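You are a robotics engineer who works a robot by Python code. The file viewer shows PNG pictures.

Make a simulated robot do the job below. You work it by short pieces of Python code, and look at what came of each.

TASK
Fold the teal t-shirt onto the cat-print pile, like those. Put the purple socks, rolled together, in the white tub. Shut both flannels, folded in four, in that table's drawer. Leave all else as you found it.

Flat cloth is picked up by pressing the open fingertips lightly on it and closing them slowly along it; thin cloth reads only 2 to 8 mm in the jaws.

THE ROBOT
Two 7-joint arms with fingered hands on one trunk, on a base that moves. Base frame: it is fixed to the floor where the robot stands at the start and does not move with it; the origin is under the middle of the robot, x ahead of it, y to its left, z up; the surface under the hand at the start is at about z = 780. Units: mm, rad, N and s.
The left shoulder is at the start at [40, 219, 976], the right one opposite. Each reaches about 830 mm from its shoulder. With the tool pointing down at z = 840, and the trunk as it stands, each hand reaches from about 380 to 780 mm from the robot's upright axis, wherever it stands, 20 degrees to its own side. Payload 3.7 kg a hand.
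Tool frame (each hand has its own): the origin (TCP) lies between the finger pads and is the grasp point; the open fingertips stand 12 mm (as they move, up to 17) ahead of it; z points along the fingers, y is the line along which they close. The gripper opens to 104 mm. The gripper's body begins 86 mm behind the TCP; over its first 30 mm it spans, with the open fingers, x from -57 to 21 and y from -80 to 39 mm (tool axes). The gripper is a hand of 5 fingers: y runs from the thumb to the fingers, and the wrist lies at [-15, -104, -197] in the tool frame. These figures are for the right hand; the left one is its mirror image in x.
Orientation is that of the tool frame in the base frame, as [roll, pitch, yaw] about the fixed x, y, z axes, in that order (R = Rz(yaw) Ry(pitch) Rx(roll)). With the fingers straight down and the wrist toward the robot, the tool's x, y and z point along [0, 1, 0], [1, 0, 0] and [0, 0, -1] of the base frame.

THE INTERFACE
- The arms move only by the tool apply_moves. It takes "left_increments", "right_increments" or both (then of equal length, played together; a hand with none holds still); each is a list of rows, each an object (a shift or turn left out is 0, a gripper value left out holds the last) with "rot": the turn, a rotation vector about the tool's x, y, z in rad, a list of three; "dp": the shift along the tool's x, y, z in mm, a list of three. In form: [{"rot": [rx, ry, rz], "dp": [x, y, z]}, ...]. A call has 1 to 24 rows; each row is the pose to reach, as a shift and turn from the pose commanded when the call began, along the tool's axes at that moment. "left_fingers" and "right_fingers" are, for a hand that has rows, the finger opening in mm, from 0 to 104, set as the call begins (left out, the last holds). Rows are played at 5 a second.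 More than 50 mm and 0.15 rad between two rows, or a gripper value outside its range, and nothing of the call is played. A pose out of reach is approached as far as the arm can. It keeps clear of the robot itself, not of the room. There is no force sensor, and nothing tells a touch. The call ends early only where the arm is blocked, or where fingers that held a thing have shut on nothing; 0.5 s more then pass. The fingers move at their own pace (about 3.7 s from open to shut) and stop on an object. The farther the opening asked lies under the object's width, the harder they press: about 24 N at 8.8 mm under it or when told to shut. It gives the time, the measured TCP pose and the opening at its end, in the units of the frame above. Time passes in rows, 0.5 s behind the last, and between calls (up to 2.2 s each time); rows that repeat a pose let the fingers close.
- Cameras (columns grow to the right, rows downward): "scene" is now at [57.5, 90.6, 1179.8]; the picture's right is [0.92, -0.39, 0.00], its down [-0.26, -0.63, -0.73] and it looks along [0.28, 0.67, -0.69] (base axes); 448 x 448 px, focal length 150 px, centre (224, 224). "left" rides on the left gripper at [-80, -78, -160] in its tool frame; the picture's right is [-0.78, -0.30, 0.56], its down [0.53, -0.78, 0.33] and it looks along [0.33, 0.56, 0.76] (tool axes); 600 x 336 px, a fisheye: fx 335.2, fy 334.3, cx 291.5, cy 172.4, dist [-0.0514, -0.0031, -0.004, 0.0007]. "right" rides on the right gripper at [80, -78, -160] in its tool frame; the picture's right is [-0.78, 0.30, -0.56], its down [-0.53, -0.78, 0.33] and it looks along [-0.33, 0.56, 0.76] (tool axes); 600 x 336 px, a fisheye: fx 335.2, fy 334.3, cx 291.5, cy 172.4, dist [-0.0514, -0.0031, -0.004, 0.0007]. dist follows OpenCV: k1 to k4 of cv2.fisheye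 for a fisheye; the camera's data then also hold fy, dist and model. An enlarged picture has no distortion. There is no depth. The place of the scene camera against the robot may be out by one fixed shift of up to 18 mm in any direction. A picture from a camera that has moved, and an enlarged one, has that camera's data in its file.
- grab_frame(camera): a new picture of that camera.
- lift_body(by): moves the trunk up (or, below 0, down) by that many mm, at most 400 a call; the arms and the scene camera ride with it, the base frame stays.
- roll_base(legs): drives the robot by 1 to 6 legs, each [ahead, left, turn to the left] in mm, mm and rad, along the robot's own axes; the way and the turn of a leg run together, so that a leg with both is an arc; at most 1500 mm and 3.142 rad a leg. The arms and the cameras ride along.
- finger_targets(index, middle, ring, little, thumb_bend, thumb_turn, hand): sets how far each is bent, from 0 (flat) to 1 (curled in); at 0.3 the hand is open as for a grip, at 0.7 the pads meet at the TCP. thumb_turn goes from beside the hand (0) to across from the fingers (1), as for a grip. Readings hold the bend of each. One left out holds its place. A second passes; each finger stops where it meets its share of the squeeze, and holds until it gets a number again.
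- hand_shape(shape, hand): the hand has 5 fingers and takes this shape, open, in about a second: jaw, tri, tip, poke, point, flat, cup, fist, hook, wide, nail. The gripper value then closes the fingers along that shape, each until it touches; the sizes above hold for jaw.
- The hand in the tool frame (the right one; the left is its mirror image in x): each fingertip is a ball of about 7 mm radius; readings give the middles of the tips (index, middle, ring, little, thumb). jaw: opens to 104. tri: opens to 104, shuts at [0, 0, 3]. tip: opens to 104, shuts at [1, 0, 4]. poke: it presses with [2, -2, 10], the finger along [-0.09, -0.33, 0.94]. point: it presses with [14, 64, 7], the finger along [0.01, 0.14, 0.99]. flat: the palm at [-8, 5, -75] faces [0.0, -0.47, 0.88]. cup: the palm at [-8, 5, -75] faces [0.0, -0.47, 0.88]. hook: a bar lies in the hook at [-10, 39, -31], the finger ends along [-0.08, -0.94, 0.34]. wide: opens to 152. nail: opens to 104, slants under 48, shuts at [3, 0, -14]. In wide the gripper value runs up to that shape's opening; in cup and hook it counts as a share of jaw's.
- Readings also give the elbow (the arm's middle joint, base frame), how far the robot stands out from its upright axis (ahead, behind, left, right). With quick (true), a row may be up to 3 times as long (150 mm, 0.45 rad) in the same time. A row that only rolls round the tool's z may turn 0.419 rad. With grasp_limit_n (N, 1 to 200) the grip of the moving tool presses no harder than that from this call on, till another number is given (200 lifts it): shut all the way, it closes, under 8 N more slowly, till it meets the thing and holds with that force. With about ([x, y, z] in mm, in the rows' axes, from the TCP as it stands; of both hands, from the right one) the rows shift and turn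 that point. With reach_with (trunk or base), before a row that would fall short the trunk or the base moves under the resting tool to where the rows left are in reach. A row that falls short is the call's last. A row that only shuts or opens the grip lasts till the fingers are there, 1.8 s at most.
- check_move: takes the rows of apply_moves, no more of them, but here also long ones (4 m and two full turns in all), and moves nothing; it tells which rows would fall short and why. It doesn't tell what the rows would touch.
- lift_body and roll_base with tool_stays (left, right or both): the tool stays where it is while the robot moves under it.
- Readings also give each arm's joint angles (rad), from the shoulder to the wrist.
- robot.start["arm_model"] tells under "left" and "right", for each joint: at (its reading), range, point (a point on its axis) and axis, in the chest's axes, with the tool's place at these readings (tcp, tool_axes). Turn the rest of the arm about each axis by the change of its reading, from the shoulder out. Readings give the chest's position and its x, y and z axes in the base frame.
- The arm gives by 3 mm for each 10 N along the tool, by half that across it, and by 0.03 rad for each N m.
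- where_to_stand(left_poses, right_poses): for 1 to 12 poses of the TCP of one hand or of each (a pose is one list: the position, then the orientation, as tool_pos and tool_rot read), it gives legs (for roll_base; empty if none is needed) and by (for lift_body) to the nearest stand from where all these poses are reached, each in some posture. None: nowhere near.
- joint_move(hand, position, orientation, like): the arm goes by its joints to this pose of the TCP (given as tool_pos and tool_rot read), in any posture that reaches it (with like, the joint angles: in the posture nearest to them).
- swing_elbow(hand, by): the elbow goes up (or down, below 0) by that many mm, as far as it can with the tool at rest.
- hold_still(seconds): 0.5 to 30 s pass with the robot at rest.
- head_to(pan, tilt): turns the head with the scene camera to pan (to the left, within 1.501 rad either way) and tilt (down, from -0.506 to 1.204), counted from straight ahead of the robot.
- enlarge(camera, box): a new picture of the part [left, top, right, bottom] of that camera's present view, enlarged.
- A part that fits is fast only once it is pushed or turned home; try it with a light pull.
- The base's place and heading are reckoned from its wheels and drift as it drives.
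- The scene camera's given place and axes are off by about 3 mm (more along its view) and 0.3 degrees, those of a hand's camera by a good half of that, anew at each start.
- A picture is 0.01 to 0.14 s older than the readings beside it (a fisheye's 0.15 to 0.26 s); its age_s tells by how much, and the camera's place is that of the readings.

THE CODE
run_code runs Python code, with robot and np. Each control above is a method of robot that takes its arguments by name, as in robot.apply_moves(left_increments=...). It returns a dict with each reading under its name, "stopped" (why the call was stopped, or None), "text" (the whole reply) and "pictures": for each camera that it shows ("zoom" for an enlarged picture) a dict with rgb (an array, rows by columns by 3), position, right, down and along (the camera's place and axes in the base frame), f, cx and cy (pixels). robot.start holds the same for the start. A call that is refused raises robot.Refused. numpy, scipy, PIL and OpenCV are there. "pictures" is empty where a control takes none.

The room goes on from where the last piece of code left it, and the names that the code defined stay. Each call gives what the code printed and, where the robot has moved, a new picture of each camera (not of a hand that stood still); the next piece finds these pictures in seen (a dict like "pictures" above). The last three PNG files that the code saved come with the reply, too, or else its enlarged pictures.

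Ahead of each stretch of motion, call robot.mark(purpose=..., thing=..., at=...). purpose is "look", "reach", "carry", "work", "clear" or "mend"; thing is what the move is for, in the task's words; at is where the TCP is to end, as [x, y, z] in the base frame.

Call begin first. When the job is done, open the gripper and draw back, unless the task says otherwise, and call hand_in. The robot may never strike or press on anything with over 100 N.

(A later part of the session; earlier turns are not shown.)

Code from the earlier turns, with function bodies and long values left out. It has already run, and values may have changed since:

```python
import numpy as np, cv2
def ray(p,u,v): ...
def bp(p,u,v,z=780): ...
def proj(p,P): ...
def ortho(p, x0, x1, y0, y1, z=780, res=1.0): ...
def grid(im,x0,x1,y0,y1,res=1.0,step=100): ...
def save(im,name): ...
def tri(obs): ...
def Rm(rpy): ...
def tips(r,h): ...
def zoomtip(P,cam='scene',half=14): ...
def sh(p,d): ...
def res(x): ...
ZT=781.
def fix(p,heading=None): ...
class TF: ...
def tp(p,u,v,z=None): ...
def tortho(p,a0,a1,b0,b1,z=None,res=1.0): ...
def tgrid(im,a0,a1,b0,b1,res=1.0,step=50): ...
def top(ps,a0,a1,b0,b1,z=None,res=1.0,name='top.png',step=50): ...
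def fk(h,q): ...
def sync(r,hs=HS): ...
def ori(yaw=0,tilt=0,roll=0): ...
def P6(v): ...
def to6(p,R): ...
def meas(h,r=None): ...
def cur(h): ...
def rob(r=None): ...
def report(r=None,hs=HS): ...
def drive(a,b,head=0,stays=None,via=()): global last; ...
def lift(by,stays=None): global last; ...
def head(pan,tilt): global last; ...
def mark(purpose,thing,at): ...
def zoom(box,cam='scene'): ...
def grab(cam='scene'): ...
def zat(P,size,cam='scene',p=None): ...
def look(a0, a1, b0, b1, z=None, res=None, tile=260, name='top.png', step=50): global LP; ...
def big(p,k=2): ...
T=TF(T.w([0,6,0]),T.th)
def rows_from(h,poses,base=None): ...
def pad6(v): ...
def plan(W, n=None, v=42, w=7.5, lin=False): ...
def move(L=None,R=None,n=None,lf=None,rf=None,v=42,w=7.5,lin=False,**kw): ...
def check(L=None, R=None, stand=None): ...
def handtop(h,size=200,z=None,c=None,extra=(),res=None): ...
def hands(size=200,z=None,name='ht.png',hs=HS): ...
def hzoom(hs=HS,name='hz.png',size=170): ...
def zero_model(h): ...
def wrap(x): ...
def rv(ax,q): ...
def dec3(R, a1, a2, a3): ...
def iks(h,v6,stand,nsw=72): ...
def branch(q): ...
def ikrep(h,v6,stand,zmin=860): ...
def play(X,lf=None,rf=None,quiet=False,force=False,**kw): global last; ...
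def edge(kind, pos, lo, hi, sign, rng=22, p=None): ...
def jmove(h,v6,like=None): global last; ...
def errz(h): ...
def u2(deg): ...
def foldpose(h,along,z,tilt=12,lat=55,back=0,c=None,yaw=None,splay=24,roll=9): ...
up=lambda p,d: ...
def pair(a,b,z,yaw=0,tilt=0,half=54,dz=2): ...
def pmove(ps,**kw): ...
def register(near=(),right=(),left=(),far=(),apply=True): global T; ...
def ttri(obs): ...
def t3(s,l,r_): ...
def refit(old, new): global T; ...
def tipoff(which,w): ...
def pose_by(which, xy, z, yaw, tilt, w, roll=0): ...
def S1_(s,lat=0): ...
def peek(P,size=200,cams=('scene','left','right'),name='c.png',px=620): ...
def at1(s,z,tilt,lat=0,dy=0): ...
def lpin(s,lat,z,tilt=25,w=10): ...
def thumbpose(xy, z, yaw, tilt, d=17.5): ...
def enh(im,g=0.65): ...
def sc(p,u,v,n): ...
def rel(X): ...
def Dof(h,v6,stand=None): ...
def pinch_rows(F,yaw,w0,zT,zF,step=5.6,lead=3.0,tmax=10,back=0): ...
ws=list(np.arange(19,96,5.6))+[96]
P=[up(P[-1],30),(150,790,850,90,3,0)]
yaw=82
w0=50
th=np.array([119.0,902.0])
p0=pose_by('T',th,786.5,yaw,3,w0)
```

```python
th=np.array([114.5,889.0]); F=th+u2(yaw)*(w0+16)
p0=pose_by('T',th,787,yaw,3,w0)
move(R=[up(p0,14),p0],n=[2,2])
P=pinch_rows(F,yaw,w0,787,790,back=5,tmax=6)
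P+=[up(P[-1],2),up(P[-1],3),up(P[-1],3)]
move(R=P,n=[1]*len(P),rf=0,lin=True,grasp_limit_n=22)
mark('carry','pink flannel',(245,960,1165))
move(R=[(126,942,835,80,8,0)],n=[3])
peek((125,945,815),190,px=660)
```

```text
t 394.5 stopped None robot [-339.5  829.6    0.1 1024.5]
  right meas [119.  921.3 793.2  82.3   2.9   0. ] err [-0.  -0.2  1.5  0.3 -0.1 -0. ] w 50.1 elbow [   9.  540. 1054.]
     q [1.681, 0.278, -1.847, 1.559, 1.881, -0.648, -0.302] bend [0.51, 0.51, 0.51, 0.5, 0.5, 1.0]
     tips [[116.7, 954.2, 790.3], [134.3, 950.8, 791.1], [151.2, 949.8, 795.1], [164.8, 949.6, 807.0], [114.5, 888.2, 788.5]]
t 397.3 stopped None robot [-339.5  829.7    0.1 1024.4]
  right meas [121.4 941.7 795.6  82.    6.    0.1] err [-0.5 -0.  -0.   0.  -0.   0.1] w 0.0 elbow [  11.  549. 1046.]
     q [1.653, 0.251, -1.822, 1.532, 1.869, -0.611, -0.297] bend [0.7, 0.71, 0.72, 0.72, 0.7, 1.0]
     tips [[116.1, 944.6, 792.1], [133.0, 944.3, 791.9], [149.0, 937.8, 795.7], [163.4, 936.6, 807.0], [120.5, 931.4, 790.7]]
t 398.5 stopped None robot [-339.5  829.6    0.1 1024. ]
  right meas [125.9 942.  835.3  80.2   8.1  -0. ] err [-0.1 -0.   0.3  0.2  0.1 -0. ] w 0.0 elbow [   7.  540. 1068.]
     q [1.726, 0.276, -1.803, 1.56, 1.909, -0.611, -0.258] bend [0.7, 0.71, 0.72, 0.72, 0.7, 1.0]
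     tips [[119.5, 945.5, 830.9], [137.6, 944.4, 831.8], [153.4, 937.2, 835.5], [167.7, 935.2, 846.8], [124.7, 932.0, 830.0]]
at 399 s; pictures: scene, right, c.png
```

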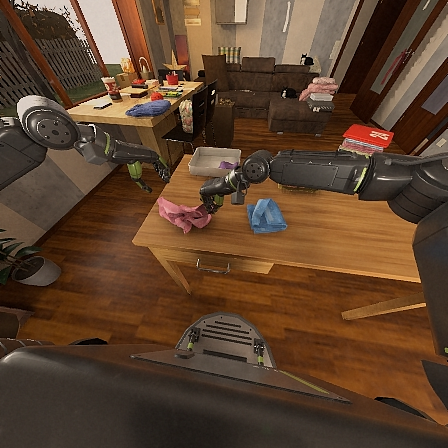

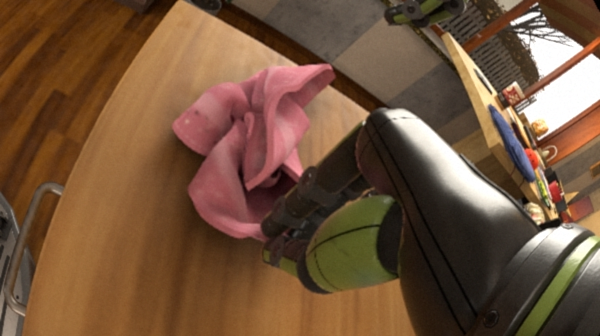

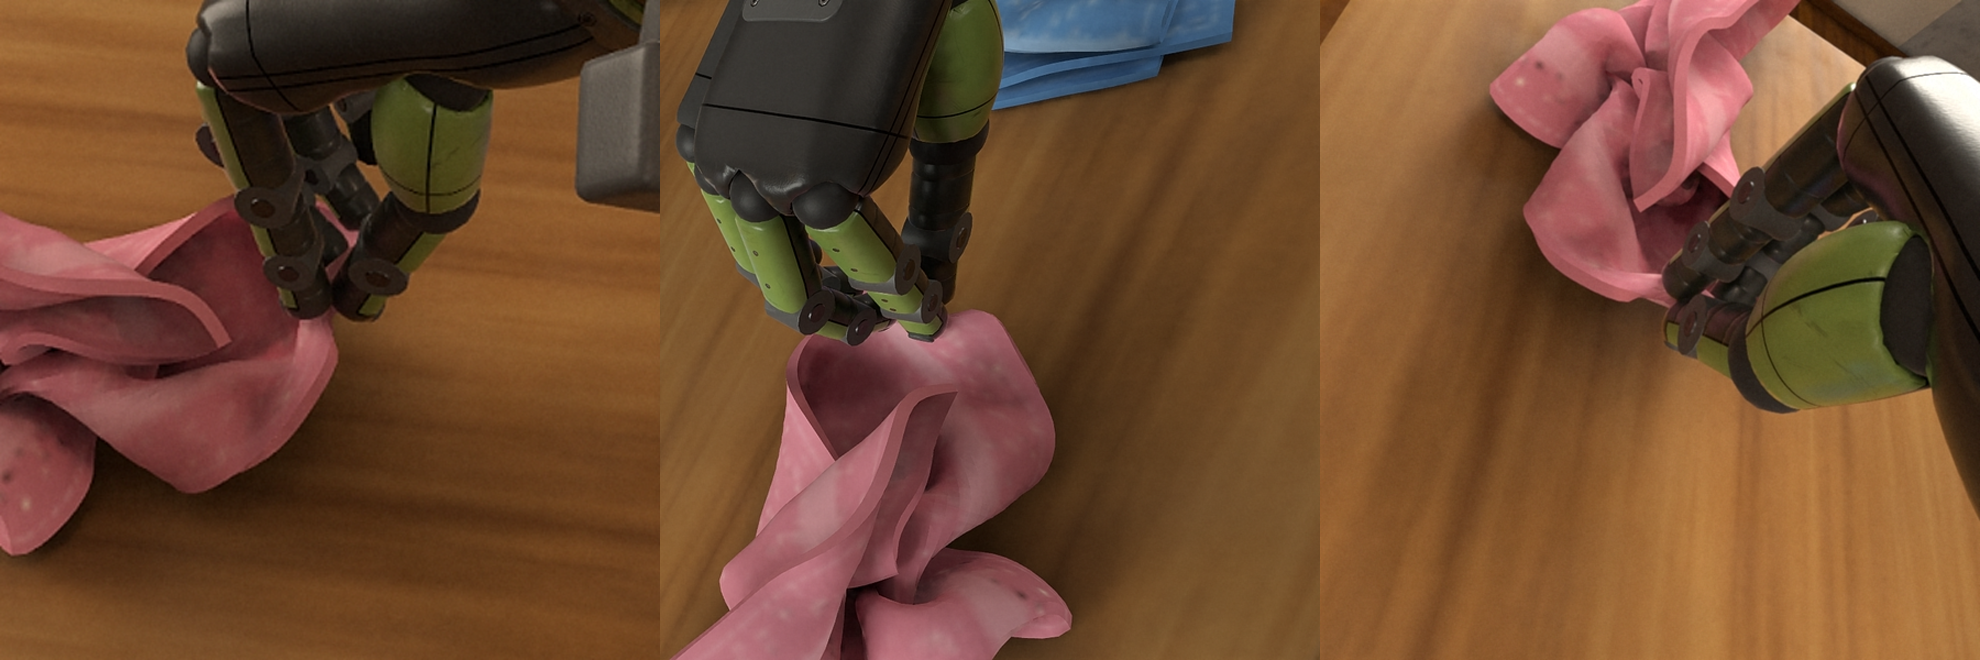

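```python
P=[(160,945,935,72,14,0),(210,935,1060,62,22,0),(245,915,1170,54,30,0)]
move(R=P,n=[3,4,4])
peek((245,915,980),520,px=660)
```

```text
t 401.4 stopped None robot [-339.5  829.6    0.1 1023.4]
  right meas [ 244.9  914.2 1171.1   54.1   30.    -0.3] err [-0.1 -0.8  1.1  0.1 -0.  -0.3] w 0.0 elbow [ -35.  543. 1187.]
     q [2.124, 0.272, -1.59, 1.131, 2.03, -0.733, -0.024] bend [0.7, 0.7, 0.72, 0.72, 0.7, 1.0]
     tips [[241.6, 921.4, 1167.9], [257.4, 911.7, 1169.3], [267.4, 897.7, 1171.4], [276.8, 886.2, 1182.1], [241.6, 907.9, 1163.8]]
at 403 s; pictures: scene, right, c.png
```

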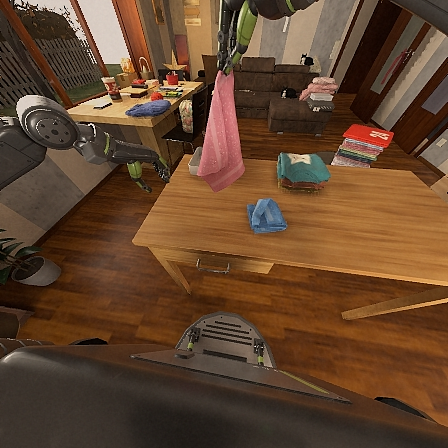

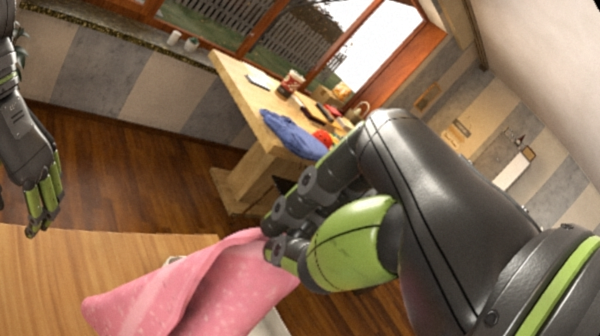

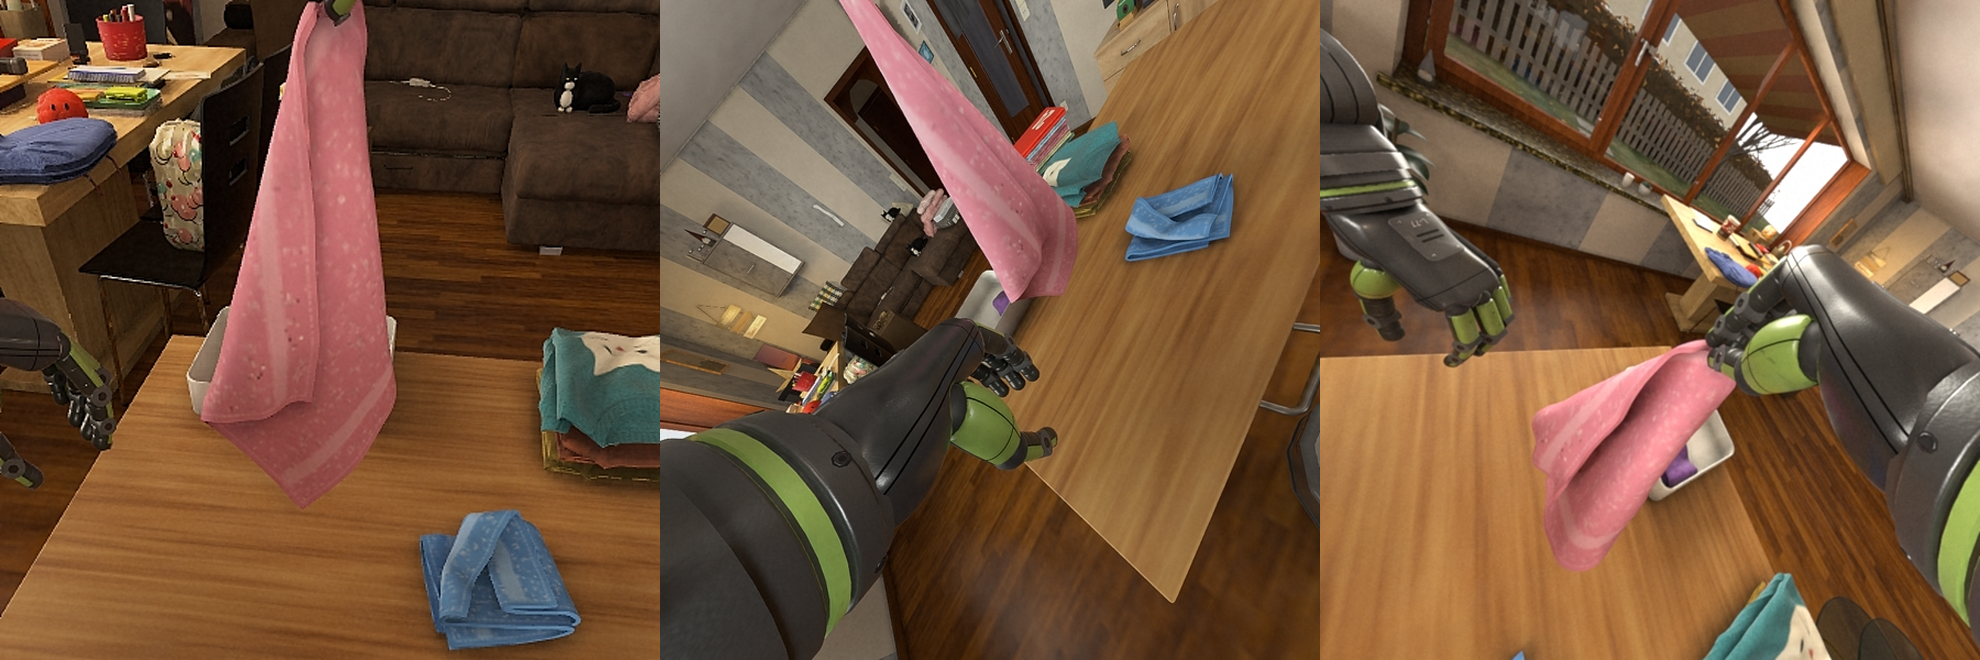

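```python
A,B,C=[zat((235,925,930),240,c) for c in ('scene','left','right')]
save(np.hstack([enh(cv2.resize(p['rgb'],(660,660),interpolation=cv2.INTER_CUBIC),0.9) for p in (A,B,C)]),'c.png')
```

```text
at 406 s; pictures: c.png
```

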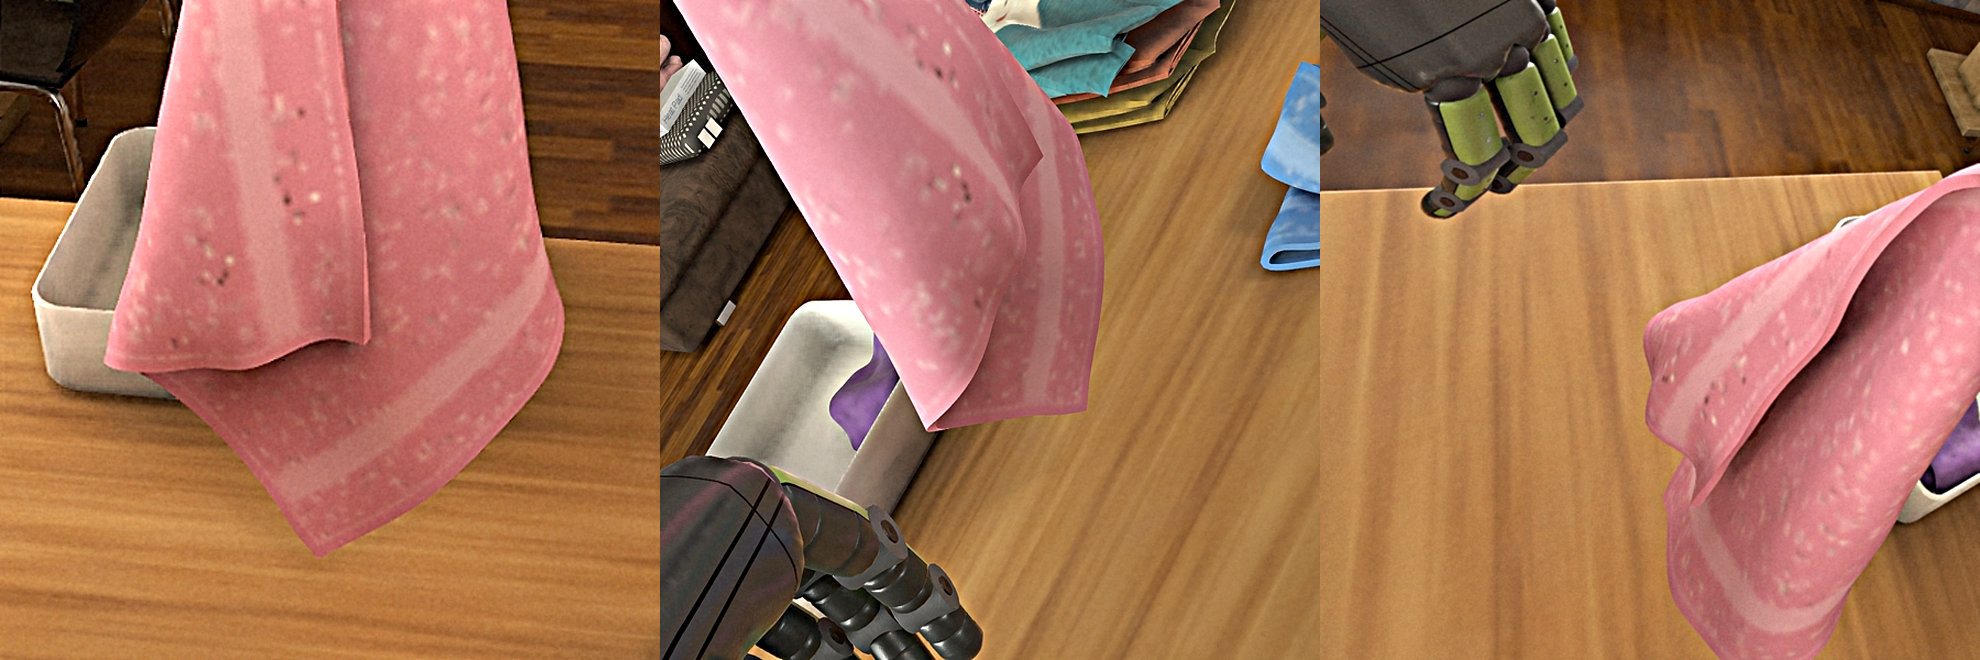

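```python
m=meas('right')[:3]
for nm,obs in dict(C4=[sc(A,366,343,660),sc(B,382,155,660),sc(C,376,503,660)],
                   fleck1=[sc(A,287,201,660),sc(B,279,74,660),sc(C,391,421,660)],
                   fleck2=[sc(A,220,281,660),sc(B,307,199,660),sc(C,346,379,660)],
                   foldL=[sc(A,107,362,660),sc(B,271,430,660),sc(C,340,312,660)],
                   C3=[sc(A,321,555,660),sc(B,427,410,660)]).items():
    X,r_=ttri(obs); print(nm,X,r_,'dist from TCP',np.linalg.norm(X-m).round())
save(np.zeros((8,8,3),np.uint8),'z.png')
```

```text
C4 [210.5 905.2 945.2] [4.7 4.6 4.9] dist from TCP 229.0
fleck1 [203.  926.1 994.8] [7.3 2.7 5.8] dist from TCP 182.0
fleck2 [196.4 950.5 970.5] [4.9 4.9 4.8] dist from TCP 210.0
foldL [ 218.5 1003.8  920.3] [2.5 3.  2.2] dist from TCP 268.0
C3 [236.3 931.7 827.4] [1.6 1.6] dist from TCP 344.0
at 406 s; pictures: z.png
```

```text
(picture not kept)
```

```python
st=tuple(rob())
for p in ((245,900,1170,0,30,0),(245,900,1170,-15,30,0),(245,900,1170,-30,30,0),(245,900,1170,-45,30,0)): ikrep('right',p,st)
for y in (60,75,90,105):
    for rl in (-85,-60):
        ikrep('left',(237,935,968,y,0,rl),st)
```

```text
right [245, 900, 1170, 0, 30, 0] D=522  | N+ m=0.43 q=[2.2, 0.0, -1.6, 1.2, -2.1, 1.4, -1.9] | N- m=0.43 q=[2.2, 0.0, -1.6, 1.2, 1.1, -1.4, 1.2]
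right [245, 900, 1170, -15, 30, 0] D=552  | N+ m=0.26 q=[2.2, -0.1, -1.5, 1.0, -2.2, 1.6, -1.8] | N- m=0.26 q=[2.2, -0.1, -1.5, 1.0, 1.0, -1.6, 1.3]
right [245, 900, 1170, -30, 30, 0] D=590  | N+ m=0.03 q=[2.2, -0.4, -1.5, 0.7, -2.3, 1.8, -1.8] | N- m=0.03 q=[2.2, -0.4, -1.5, 0.7, 0.9, -1.8, 1.3]
right [245, 900, 1170, -45, 30, 0] D=634 
left [237, 935, 968, 60, 0, -85] D=334  | N+ m=0.23 q=[0.4, -0.2, -0.3, 2.1, 2.6, 1.1, -1.4] | N- m=0.68 q=[0.6, 0.3, -0.6, 2.1, -0.4, -1.3, 2.3]
left [237, 935, 968, 60, 0, -60] D=350  | N+ m=0.42 q=[2.1, 0.5, -2.1, 2.1, -2.4, 1.4, 0.0] | N- m=0.32 q=[1.4, 0.6, -1.3, 2.1, 0.4, -1.7, 2.6]
left [237, 935, 968, 75, 0, -85] D=361  | N+ m=0.49 q=[0.6, 0.1, -0.7, 2.0, 2.4, 1.5, -0.9] | N- m=0.49 q=[0.6, 0.1, -0.7, 2.0, -0.8, -1.5, 2.3]
left [237, 935, 968, 75, 0, -60] D=377  | N+ m=0.42 q=[2.2, 0.3, -2.1, 1.9, -2.2, 1.6, 0.2] | N- m=0.19 q=[2.3, 0.2, -2.3, 1.9, 1.0, -1.4, -2.8]
left [237, 935, 968, 90, 0, -85] D=406  | N+ m=0.33 q=[0.7, -0.1, -0.7, 1.8, 2.1, 1.7, -0.8] | N- m=0.33 q=[0.7, -0.1, -0.7, 1.8, -1.1, -1.7, 2.3]
left [237, 935, 968, 90, 0, -60] D=420  | N+ m=0.32 q=[2.2, 0.1, -2.2, 1.8, -1.9, 1.6, 0.4] | N- m=0.23 q=[2.3, 0.1, -2.3, 1.8, 1.3, -1.6, -2.8]
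left [237, 935, 968, 105, 0, -85] D=460  | N+ m=0.19 q=[0.7, -0.2, -0.7, 1.6, 1.9, 1.8, -0.7] | N- m=0.19 q=[0.7, -0.2, -0.7, 1.6, -1.3, -1.8, 2.4]
left [237, 935, 968, 105, 0, -60] D=470  | N+ m=0.26 q=[2.2, -0.1, -2.3, 1.5, -1.7, 1.7, 0.4] | N- m=0.25 q=[2.2, -0.1, -2.3, 1.5, 1.4, -1.7, -2.8]
at 406 s; pictures: none, as the robot has not moved
```

```python
PL=[(165,1095,950,-12,4,-30),(200,1040,965,20,1,-62),(203,975,968,52,0,-80),(180,930,968,80,0,-85)]
PR=[(245,898,1170,22,30,0),(245,884,1170,-4,30,0),(245,880,1170,-8,30,0),(245,880,1170,-8,30,0)]
X=plan({'left':PL,'right':PR}); print(len(X['left']),[Dof('left',x) for x in X['left']])
mark('reach','pink flannel',(237,918,968))
move(L=PL,R=PR,lf=42,n=[5,6,5,4])
peek((225,912,965),190,px=660)
```

```text
22 [380, 394, 405, 414, 421, 424, 425, 422, 417, 408, 396, 380, 362, 341, 321, 303, 292, 288, 291, 298, 311, 330]
t 411.6 stopped None robot [-339.5  829.6    0.1 1024.3]
  left meas [178.9 929.  968.8  79.9  -0.1 -84.9] err [-1.1 -1.   0.8 -0.1 -0.1  0.1] w 42.3 elbow [ -59. 1116.  829.]
     q [0.857, 0.272, -1.068, 2.143, -0.689, -1.991, 2.522] bend [0.54, 0.54, 0.54, 0.54, 0.53, 1.0]
     tips [[188.8, 955.8, 974.4], [187.3, 956.2, 957.8], [181.8, 958.4, 940.3], [168.9, 961.0, 927.3], [176.5, 899.4, 969.0]]
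  right meas [ 244.4  878.5 1170.9   -8.1   30.     0. ] err [-0.6 -1.5  0.9 -0.1 -0.   0. ] w 0.0 elbow [ -96.  637. 1267.]
     q [2.464, -0.033, -1.958, 1.218, 1.396, -1.253, 1.405] bend [0.72, 0.69, 0.72, 0.72, 0.72, 1.0]
     tips [[244.0, 884.0, 1167.6], [250.1, 865.7, 1169.3], [240.4, 850.9, 1171.1], [234.6, 837.2, 1181.7], [239.7, 875.5, 1166.8]]
at 413 s; pictures: scene, right, left, c.png
```

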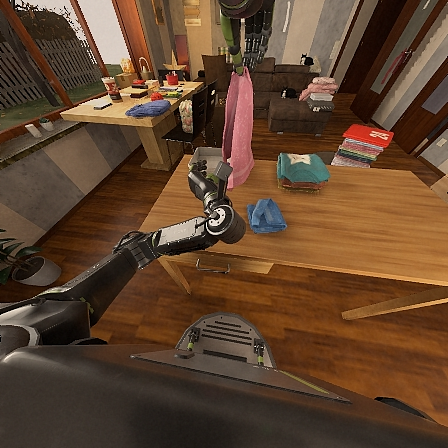

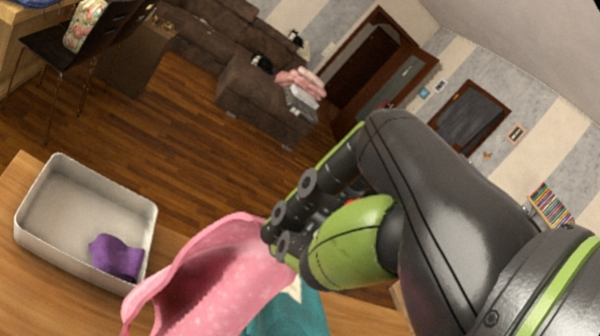

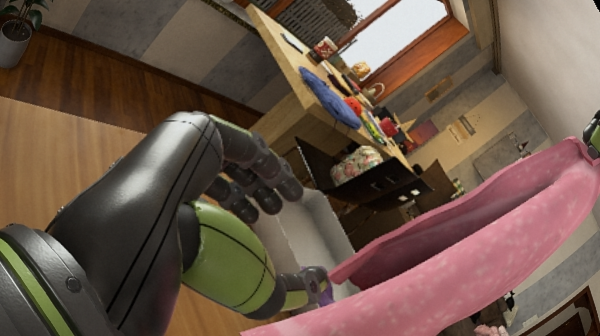

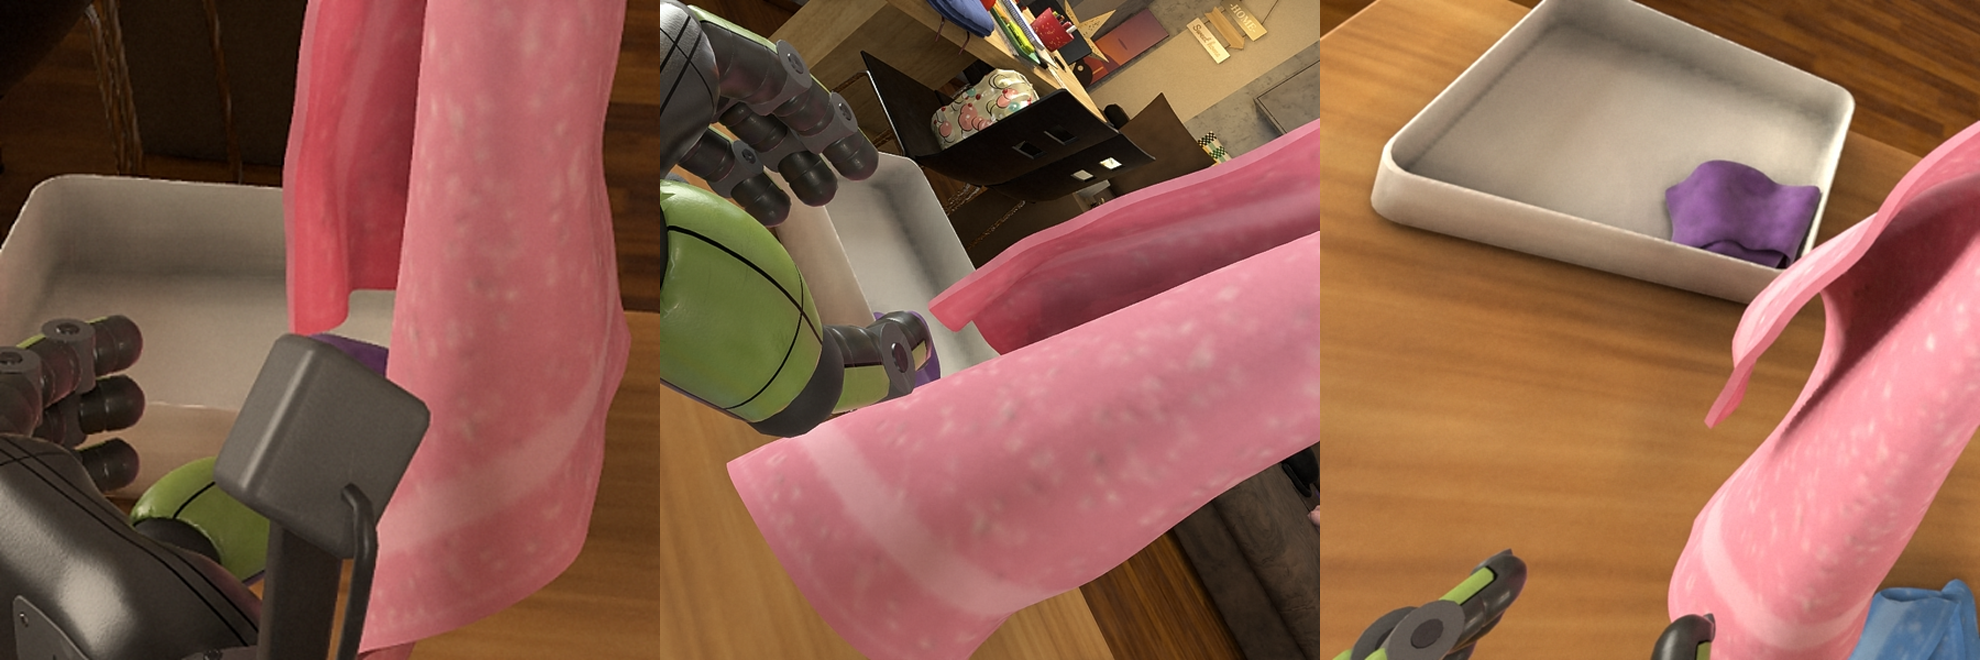

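```python
A,B,C=[zat((225,912,965),190,c) for c in ('scene','left','right')]
save(np.hstack([enh(cv2.resize(p['rgb'],(660,660),interpolation=cv2.INTER_CUBIC),0.9) for p in (A,B,C)]),'c.png')
for nm,obs in dict(C4=[sc(A,292,335,660),sc(B,271,304,660),sc(C,389,425,660)],
                   bend=[sc(A,345,320,660),sc(B,298,331,660)],
                   thumb=[sc(B,250,335,660),sc(C,376,636,660)],
                   index=[sc(A,118,342,660),sc(B,195,160,660),sc(C,188,574,660)]).items():
    print(nm,*ttri(obs))
for nm,(u,v) in dict(c4=(389,425),k1=(415,360),k2=(422,325),k3=(460,275),foldin=(505,320),body1=(470,410),body2=(400,490),body3=(365,545)).items():
    print(nm,tp(*sc(C,u,v,660),z=945))
```

```text
C4 [247.  919.1 948.2] [8.1 5.4 4.4]
bend [242.9 906.  955. ] [5.5 5.5]
thumb [179.5 900.3 968.7] [0.2 0.2]
index [191.1 960.4 973.3] [5.1 3.7 2. ]
c4 [250.3 914.2 945. ]
k1 [277.9 913.4 945. ]
k2 [294.  915.8 945. ]
k3 [323.4 906.8 945. ]
foldin [306.1 878.4 945. ]
body1 [261.5 883.4 945. ]
body2 [228.2 901.8 945. ]
body3 [210.  907.6 945. ]
at 416 s; pictures: c.png
```

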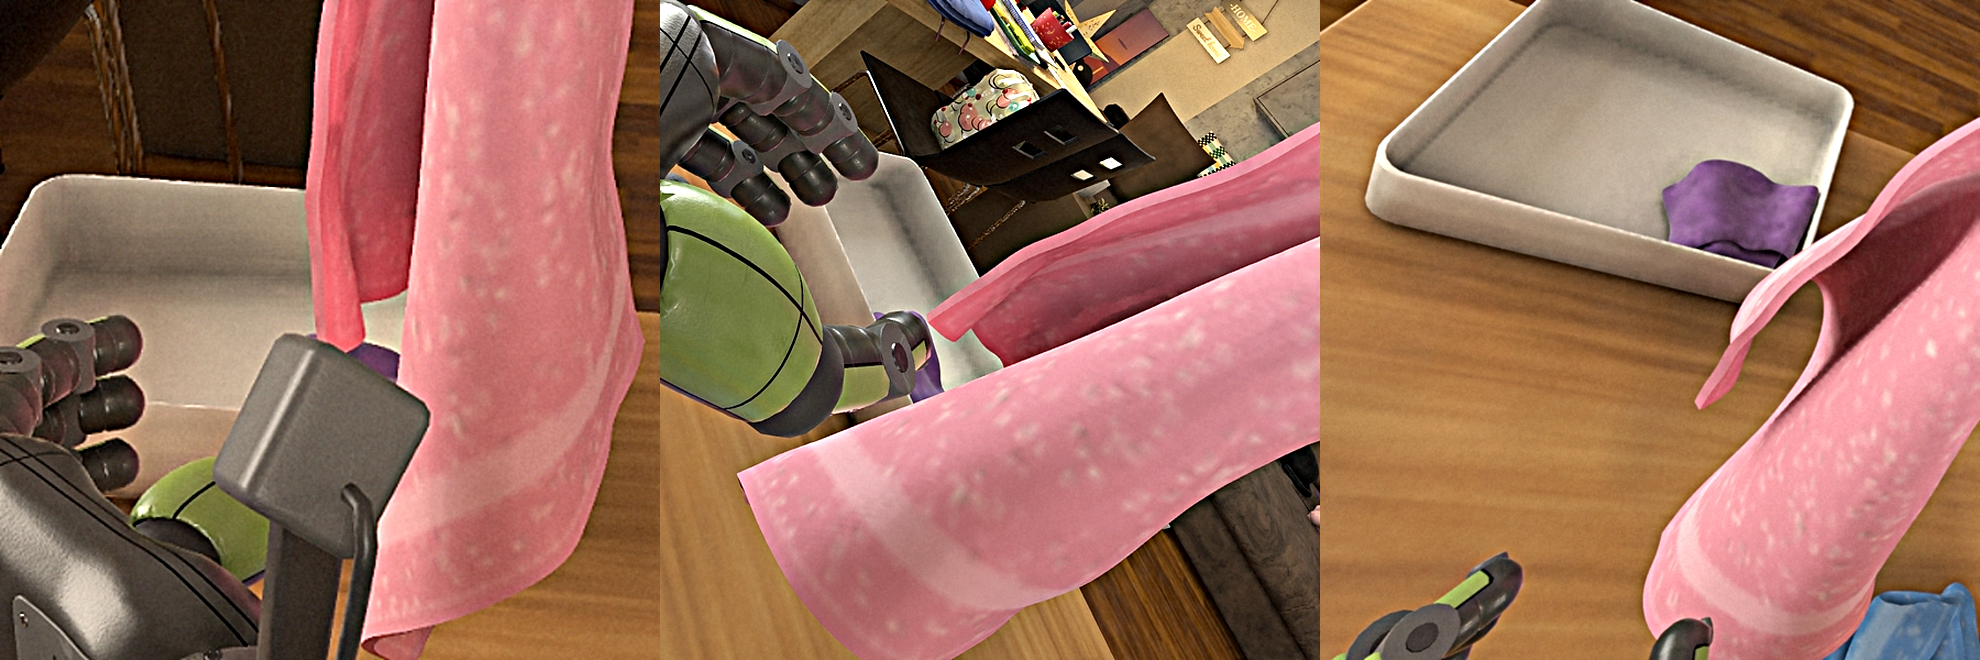

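```python
report()
print(rob())
import inspect
peek((260,912,960),160,cams=('scene','left'))
```

```text
t 411.6 stopped None robot [-339.5  829.6    0.1 1024.3]
  left meas [178.9 929.  968.8  79.9  -0.1 -84.9] err [-1.1 -1.   0.8 -0.1 -0.1  0.1] w 42.3 elbow [ -59. 1116.  829.]
     q [0.857, 0.272, -1.068, 2.143, -0.689, -1.991, 2.522] bend [0.54, 0.54, 0.54, 0.54, 0.53, 1.0]
     tips [[188.8, 955.8, 974.4], [187.3, 956.2, 957.8], [181.8, 958.4, 940.3], [168.9, 961.0, 927.3], [176.5, 899.4, 969.0]]
  right meas [ 244.4  878.5 1170.9   -8.1   30.     0. ] err [-0.6 -1.5  0.9 -0.1 -0.   0. ] w 0.0 elbow [ -96.  637. 1267.]
     q [2.464, -0.033, -1.958, 1.218, 1.396, -1.253, 1.405] bend [0.72, 0.69, 0.72, 0.72, 0.72, 1.0]
     tips [[244.0, 884.0, 1167.6], [250.1, 865.7, 1169.3], [240.4, 850.9, 1171.1], [234.6, 837.2, 1181.7], [239.7, 875.5, 1166.8]]
[-339.50847264  829.58766649    0.06915889 1024.3       ]
at 419 s; pictures: c.png
```

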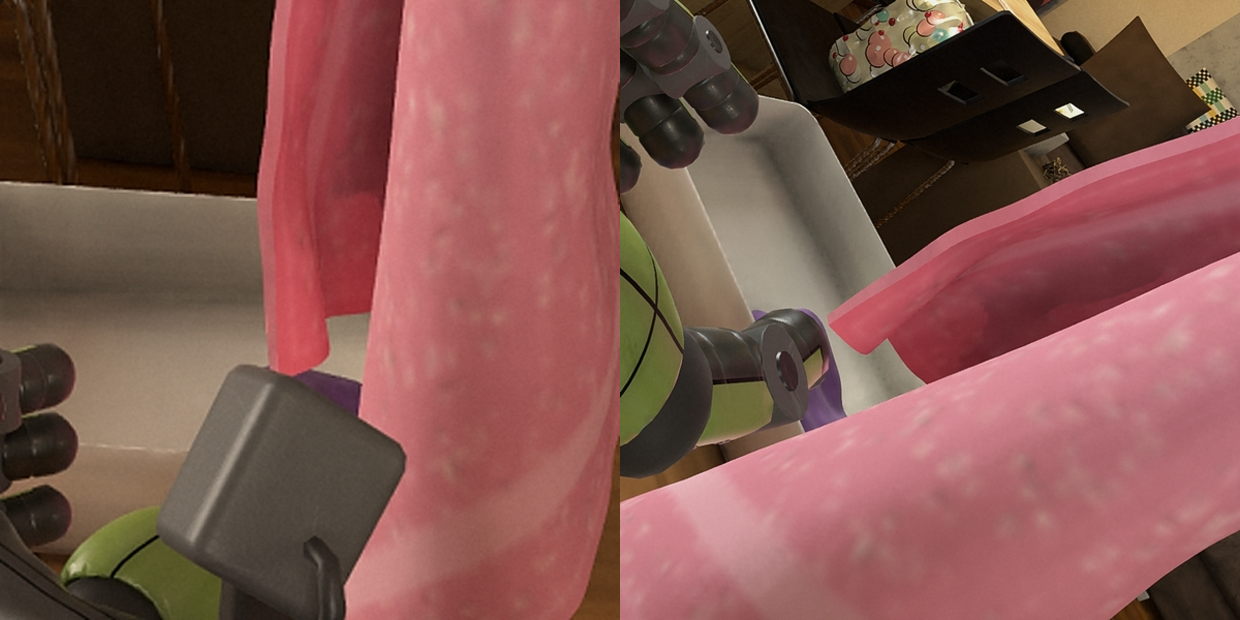

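```python
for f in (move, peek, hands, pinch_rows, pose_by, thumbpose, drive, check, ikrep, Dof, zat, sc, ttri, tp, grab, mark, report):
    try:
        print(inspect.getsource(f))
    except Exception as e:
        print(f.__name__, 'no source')
pk=peek((260,912,990),480,cams=('scene','left','right'))
print(type(pk))
```

```text
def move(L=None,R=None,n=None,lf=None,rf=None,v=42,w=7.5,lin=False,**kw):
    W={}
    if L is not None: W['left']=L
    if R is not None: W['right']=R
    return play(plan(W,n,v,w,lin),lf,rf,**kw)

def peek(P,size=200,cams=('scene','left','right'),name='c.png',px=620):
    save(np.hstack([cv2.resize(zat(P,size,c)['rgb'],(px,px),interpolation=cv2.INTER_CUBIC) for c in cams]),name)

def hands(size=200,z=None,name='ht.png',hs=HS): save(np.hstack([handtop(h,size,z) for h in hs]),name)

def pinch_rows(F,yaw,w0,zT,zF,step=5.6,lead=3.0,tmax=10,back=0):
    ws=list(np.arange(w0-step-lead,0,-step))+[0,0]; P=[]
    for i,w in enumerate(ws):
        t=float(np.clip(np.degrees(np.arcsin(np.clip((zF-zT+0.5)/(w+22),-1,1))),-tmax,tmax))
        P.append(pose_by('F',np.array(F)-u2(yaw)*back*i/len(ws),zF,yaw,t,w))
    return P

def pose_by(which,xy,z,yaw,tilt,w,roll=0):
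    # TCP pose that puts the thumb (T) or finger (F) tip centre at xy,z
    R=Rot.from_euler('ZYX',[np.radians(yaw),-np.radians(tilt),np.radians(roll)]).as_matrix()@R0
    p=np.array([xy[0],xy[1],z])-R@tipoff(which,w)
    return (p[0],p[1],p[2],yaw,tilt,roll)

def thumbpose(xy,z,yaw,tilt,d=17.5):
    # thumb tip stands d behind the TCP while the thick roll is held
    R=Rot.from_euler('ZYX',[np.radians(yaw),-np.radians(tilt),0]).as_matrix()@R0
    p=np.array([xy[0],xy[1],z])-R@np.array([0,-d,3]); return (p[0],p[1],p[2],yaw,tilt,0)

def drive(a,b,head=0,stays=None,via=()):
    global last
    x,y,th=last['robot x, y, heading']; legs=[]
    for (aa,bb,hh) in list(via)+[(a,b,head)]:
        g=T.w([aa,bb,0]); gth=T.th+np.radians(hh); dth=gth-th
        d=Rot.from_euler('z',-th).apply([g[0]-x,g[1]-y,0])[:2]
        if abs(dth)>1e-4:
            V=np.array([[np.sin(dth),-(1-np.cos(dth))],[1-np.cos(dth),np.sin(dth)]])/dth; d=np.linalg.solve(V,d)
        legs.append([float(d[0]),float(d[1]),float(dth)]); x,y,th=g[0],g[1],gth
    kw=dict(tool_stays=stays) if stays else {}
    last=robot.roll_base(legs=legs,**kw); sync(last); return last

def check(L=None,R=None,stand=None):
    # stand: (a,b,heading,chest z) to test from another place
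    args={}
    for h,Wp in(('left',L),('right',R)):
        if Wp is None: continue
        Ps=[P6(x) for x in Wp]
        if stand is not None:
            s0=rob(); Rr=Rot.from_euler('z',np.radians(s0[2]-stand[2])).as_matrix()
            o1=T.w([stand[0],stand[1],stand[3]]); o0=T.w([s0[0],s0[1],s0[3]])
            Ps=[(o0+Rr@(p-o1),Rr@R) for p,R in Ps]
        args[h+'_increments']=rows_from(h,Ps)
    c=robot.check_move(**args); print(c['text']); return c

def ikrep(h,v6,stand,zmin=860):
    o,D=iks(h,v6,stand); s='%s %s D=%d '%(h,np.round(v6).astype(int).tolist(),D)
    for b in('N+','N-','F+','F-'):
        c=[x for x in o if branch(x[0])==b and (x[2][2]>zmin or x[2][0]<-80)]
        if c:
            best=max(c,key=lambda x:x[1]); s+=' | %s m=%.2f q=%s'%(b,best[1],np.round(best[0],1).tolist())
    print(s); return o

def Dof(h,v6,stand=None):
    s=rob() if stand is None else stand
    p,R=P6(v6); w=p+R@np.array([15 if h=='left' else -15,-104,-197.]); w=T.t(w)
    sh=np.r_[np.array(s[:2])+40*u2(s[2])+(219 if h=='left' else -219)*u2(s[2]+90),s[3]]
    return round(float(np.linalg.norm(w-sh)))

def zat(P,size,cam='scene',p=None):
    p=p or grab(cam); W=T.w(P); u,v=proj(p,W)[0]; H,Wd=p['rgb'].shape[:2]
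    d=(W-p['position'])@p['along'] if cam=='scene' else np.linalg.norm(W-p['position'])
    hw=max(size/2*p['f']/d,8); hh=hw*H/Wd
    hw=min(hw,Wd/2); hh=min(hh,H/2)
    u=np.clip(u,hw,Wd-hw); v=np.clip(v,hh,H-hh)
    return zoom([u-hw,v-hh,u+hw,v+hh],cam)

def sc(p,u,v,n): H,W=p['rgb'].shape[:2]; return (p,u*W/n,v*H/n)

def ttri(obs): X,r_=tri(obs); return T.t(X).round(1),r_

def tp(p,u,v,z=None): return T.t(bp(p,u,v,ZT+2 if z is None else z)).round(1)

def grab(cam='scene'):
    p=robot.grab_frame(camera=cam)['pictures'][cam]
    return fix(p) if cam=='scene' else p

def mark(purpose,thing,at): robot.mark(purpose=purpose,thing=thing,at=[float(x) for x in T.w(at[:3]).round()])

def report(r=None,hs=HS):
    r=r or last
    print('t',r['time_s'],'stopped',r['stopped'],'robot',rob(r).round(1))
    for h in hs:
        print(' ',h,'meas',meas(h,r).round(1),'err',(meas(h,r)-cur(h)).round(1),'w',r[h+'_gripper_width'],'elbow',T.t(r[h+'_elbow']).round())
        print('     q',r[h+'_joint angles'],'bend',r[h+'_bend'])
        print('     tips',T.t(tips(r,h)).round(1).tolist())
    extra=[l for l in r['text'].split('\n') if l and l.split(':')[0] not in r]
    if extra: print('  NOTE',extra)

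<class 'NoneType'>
at 421 s; pictures: c.png
```

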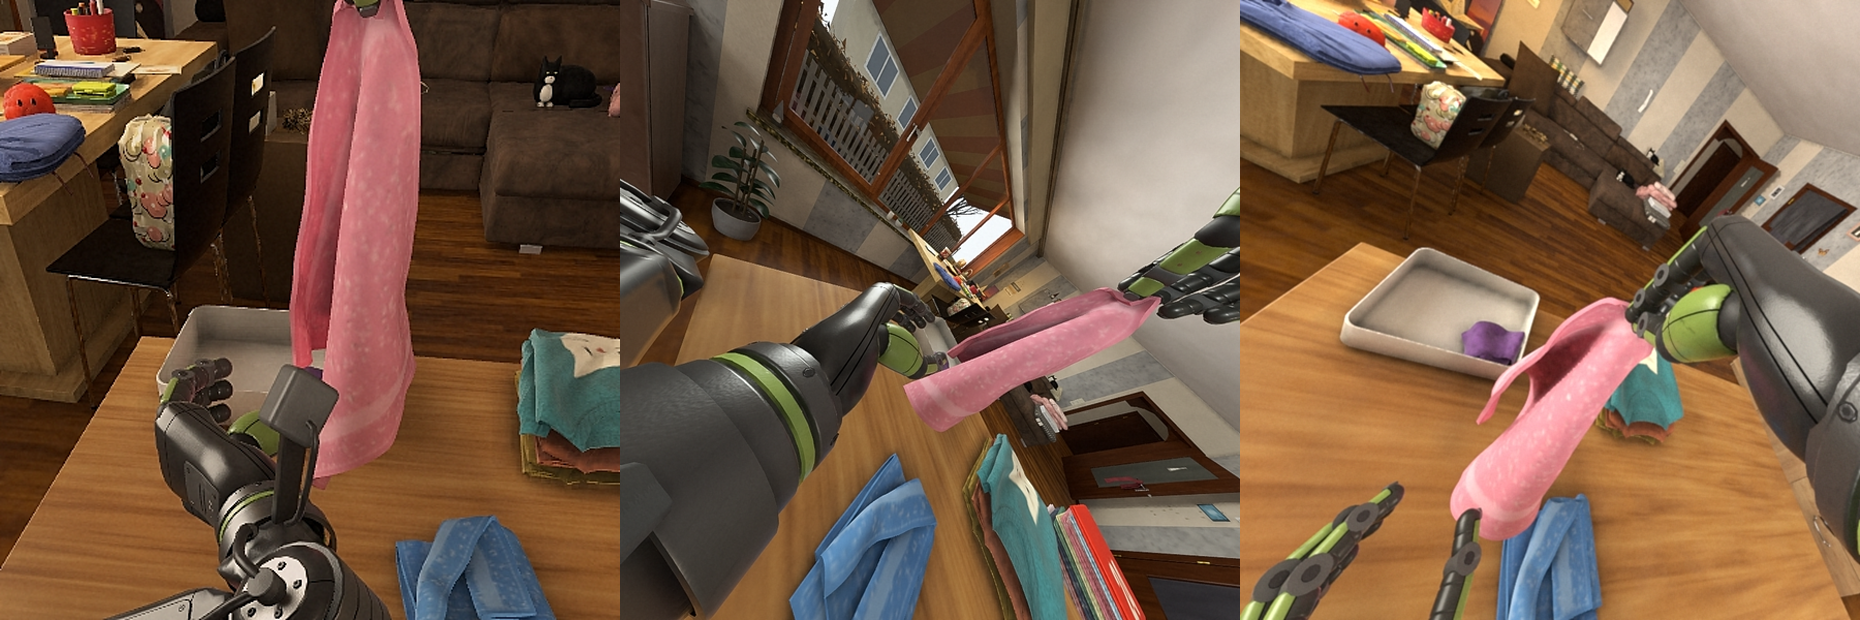

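```python
Z={c:zat((255,912,960),130,c) for c in ('scene','left','right')}
save(np.hstack([cv2.resize(Z[c]['rgb'],(620,620),interpolation=cv2.INTER_CUBIC) for c in Z]),'c.png')
for c in Z: print(c,Z[c]['rgb'].shape, T.t(Z[c]['position']).round())
```

```text
scene (448, 448, 3) [-218.  845. 1212.]
left (600, 600, 3) [  15.  879. 1063.]
right (600, 600, 3) [ 111.  978. 1270.]
at 421 s; pictures: c.png
```

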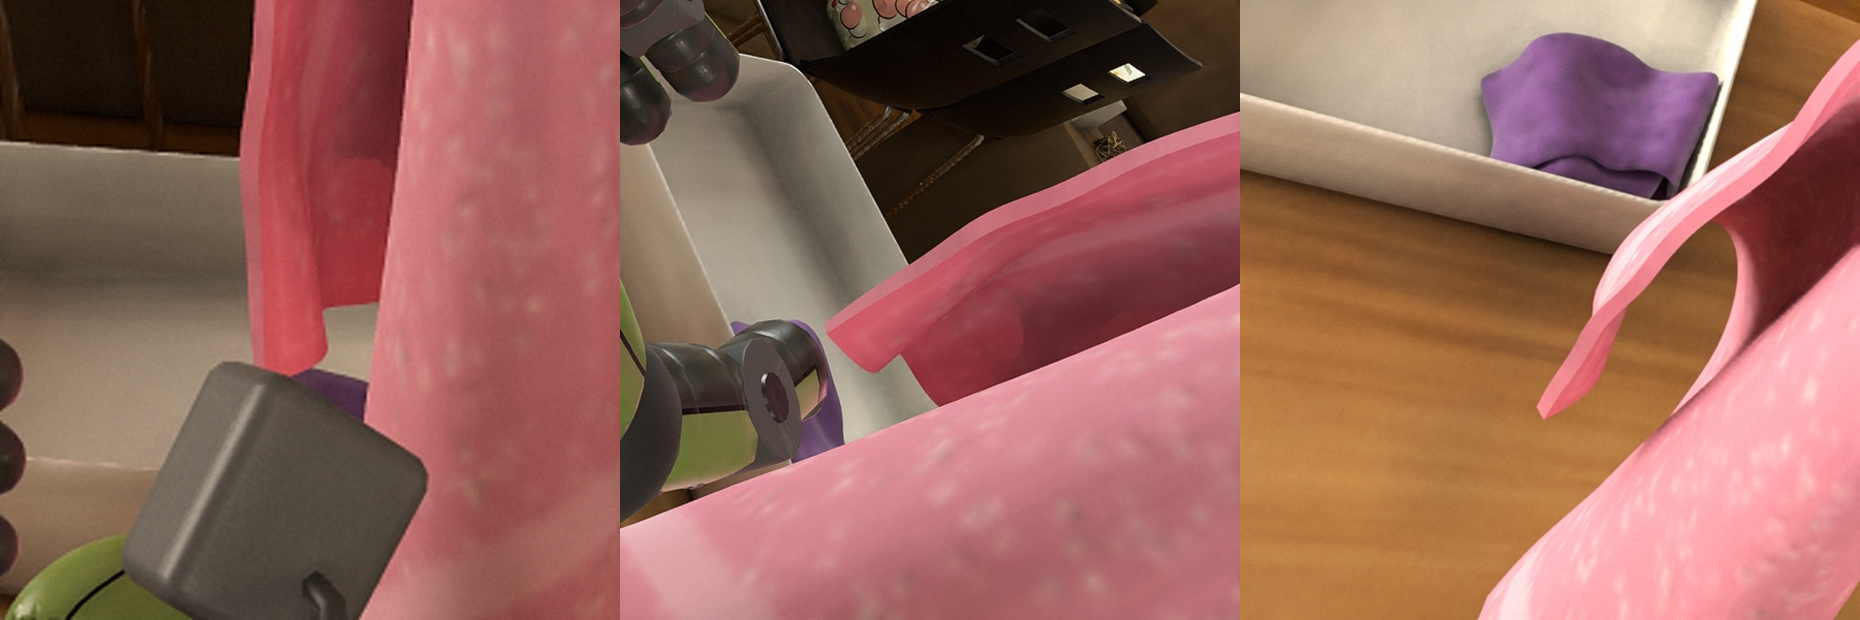

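```python
print(ttri([sc(Z['left'],828-620,331,620),sc(Z['right'],1541-1240,415,620)]))
print(ttri([sc(Z['left'],828-620,331,620),sc(Z['right'],1541-1240,415,620),sc(Z['scene'],256,385,620)]))
# main body's near surface
for z in (900,930,960): print(z,tp(Z['right'],*sc(Z['right'],1540-1240,530,620)[1:],z))
for yw in (80,72,65): ikrep('left',(268,915,968,yw,0,-85),rob())
print(cur('left'))
```

```text
(array([261.2, 914.8, 933.2]), array([2.1, 2.1]))
(array([258.2, 918. , 937.9]), array([5.9, 0.4, 6.2]))
900 [245.  899.6 900. ]
930 [234.1 905.9 930. ]
960 [223.2 912.3 960. ]
left [268, 915, 968, 80, 0, -85] D=411  | N+ m=0.37 q=[0.7, -0.0, -0.7, 1.8, 2.3, 1.5, -0.8] | N- m=0.37 q=[0.7, -0.0, -0.7, 1.8, -0.9, -1.5, 2.3]
left [268, 915, 968, 72, 0, -85] D=391  | N+ m=0.45 q=[0.7, 0.1, -0.7, 1.9, 2.4, 1.4, -0.8] | N- m=0.51 q=[0.7, 0.1, -0.7, 1.9, -0.7, -1.5, 2.4]
left [268, 915, 968, 65, 0, -85] D=377  | N+ m=0.36 q=[0.6, 0.0, -0.5, 1.9, 2.5, 1.2, -1.0] | N- m=0.60 q=[0.7, 0.2, -0.7, 1.9, -0.5, -1.4, 2.4]
[180. 930. 968.  80.  -0. -85.]
at 421 s; pictures: none, as the robot has not moved
```

```python
EL=np.array([(828,331),(860,305),(900,278),(950,243),(1000,213),(1050,194),(1100,168),(1170,143),(1235,125)])-[620,0]
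ER=np.array([(1541,415),(1570,365),(1595,325),(1625,295),(1660,258),(1700,215),(1750,178),(1790,140)])-[1240,0]
def dens(E,n=30): 
    return np.vstack([np.linspace(E[i],E[i+1],n,endpoint=False) for i in range(len(E)-1)])
for e in ER:
    best=min((ttri([sc(Z['left'],*l,620),sc(Z['right'],*e,620)]) for l in dens(EL,8)),key=lambda x:x[1].sum())
    print(e,best)
# lower hem
print(ttri([sc(Z['left'],872-620,372,620),sc(Z['right'],1598-1240,370,620)]))
```

```text
[301 415] (array([261.2, 914.8, 933.2]), array([2.1, 2.1]))
[330 365] (array([270.7, 915.8, 942.1]), array([0., 0.]))
[355 325] (array([271.2, 917.6, 965.1]), array([0.1, 0.1]))
[385 295] (array([268.8, 917.3, 987.3]), array([0.1, 0.1]))
[420 258] (array([ 271. ,  915.7, 1004.1]), array([0.1, 0.1]))
[460 215] (array([ 274.1,  913.6, 1022.1]), array([0., 0.]))
[510 178] (array([ 278.3,  909.2, 1036. ]), array([1.7, 1.7]))
[550 140] (array([ 290.5,  906.3, 1036.9]), array([6.5, 6.5]))
(array([277.1, 903.3, 931.1]), array([2.3, 2.3]))
at 421 s; pictures: none, as the robot has not moved
```

```python
Lg=(286,927,960,65,0,-85)
mark('reach','pink flannel',Lg)
move(L=[(235,936,963,69,0,-85),Lg],n=[3,3],quiet=True)
report(hs=('left',))
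Z={c:zat((275,915,960),150,c) for c in ('scene','left','right')}
save(np.hstack([cv2.resize(Z[c]['rgb'],(620,620),interpolation=cv2.INTER_CUBIC) for c in Z]),'c.png')
```

```text
t 422.8 stopped None robot [-339.5  829.6    0.1 1023.9]
  left meas [285.3 926.5 960.5  65.   -0.1 -84.9] err [-0.7 -0.5  0.5  0.  -0.1  0.1] w 42.3 elbow [ -67. 1141.  828.]
     q [0.822, 0.346, -0.846, 1.901, -0.44, -1.398, 2.538] bend [0.54, 0.54, 0.54, 0.54, 0.53, 1.0]
     tips [[301.7, 949.9, 966.1], [300.4, 950.6, 949.5], [295.6, 954.2, 932.0], [283.9, 960.0, 918.9], [275.4, 898.5, 960.7]]
at 424 s; pictures: scene, left, c.png
```

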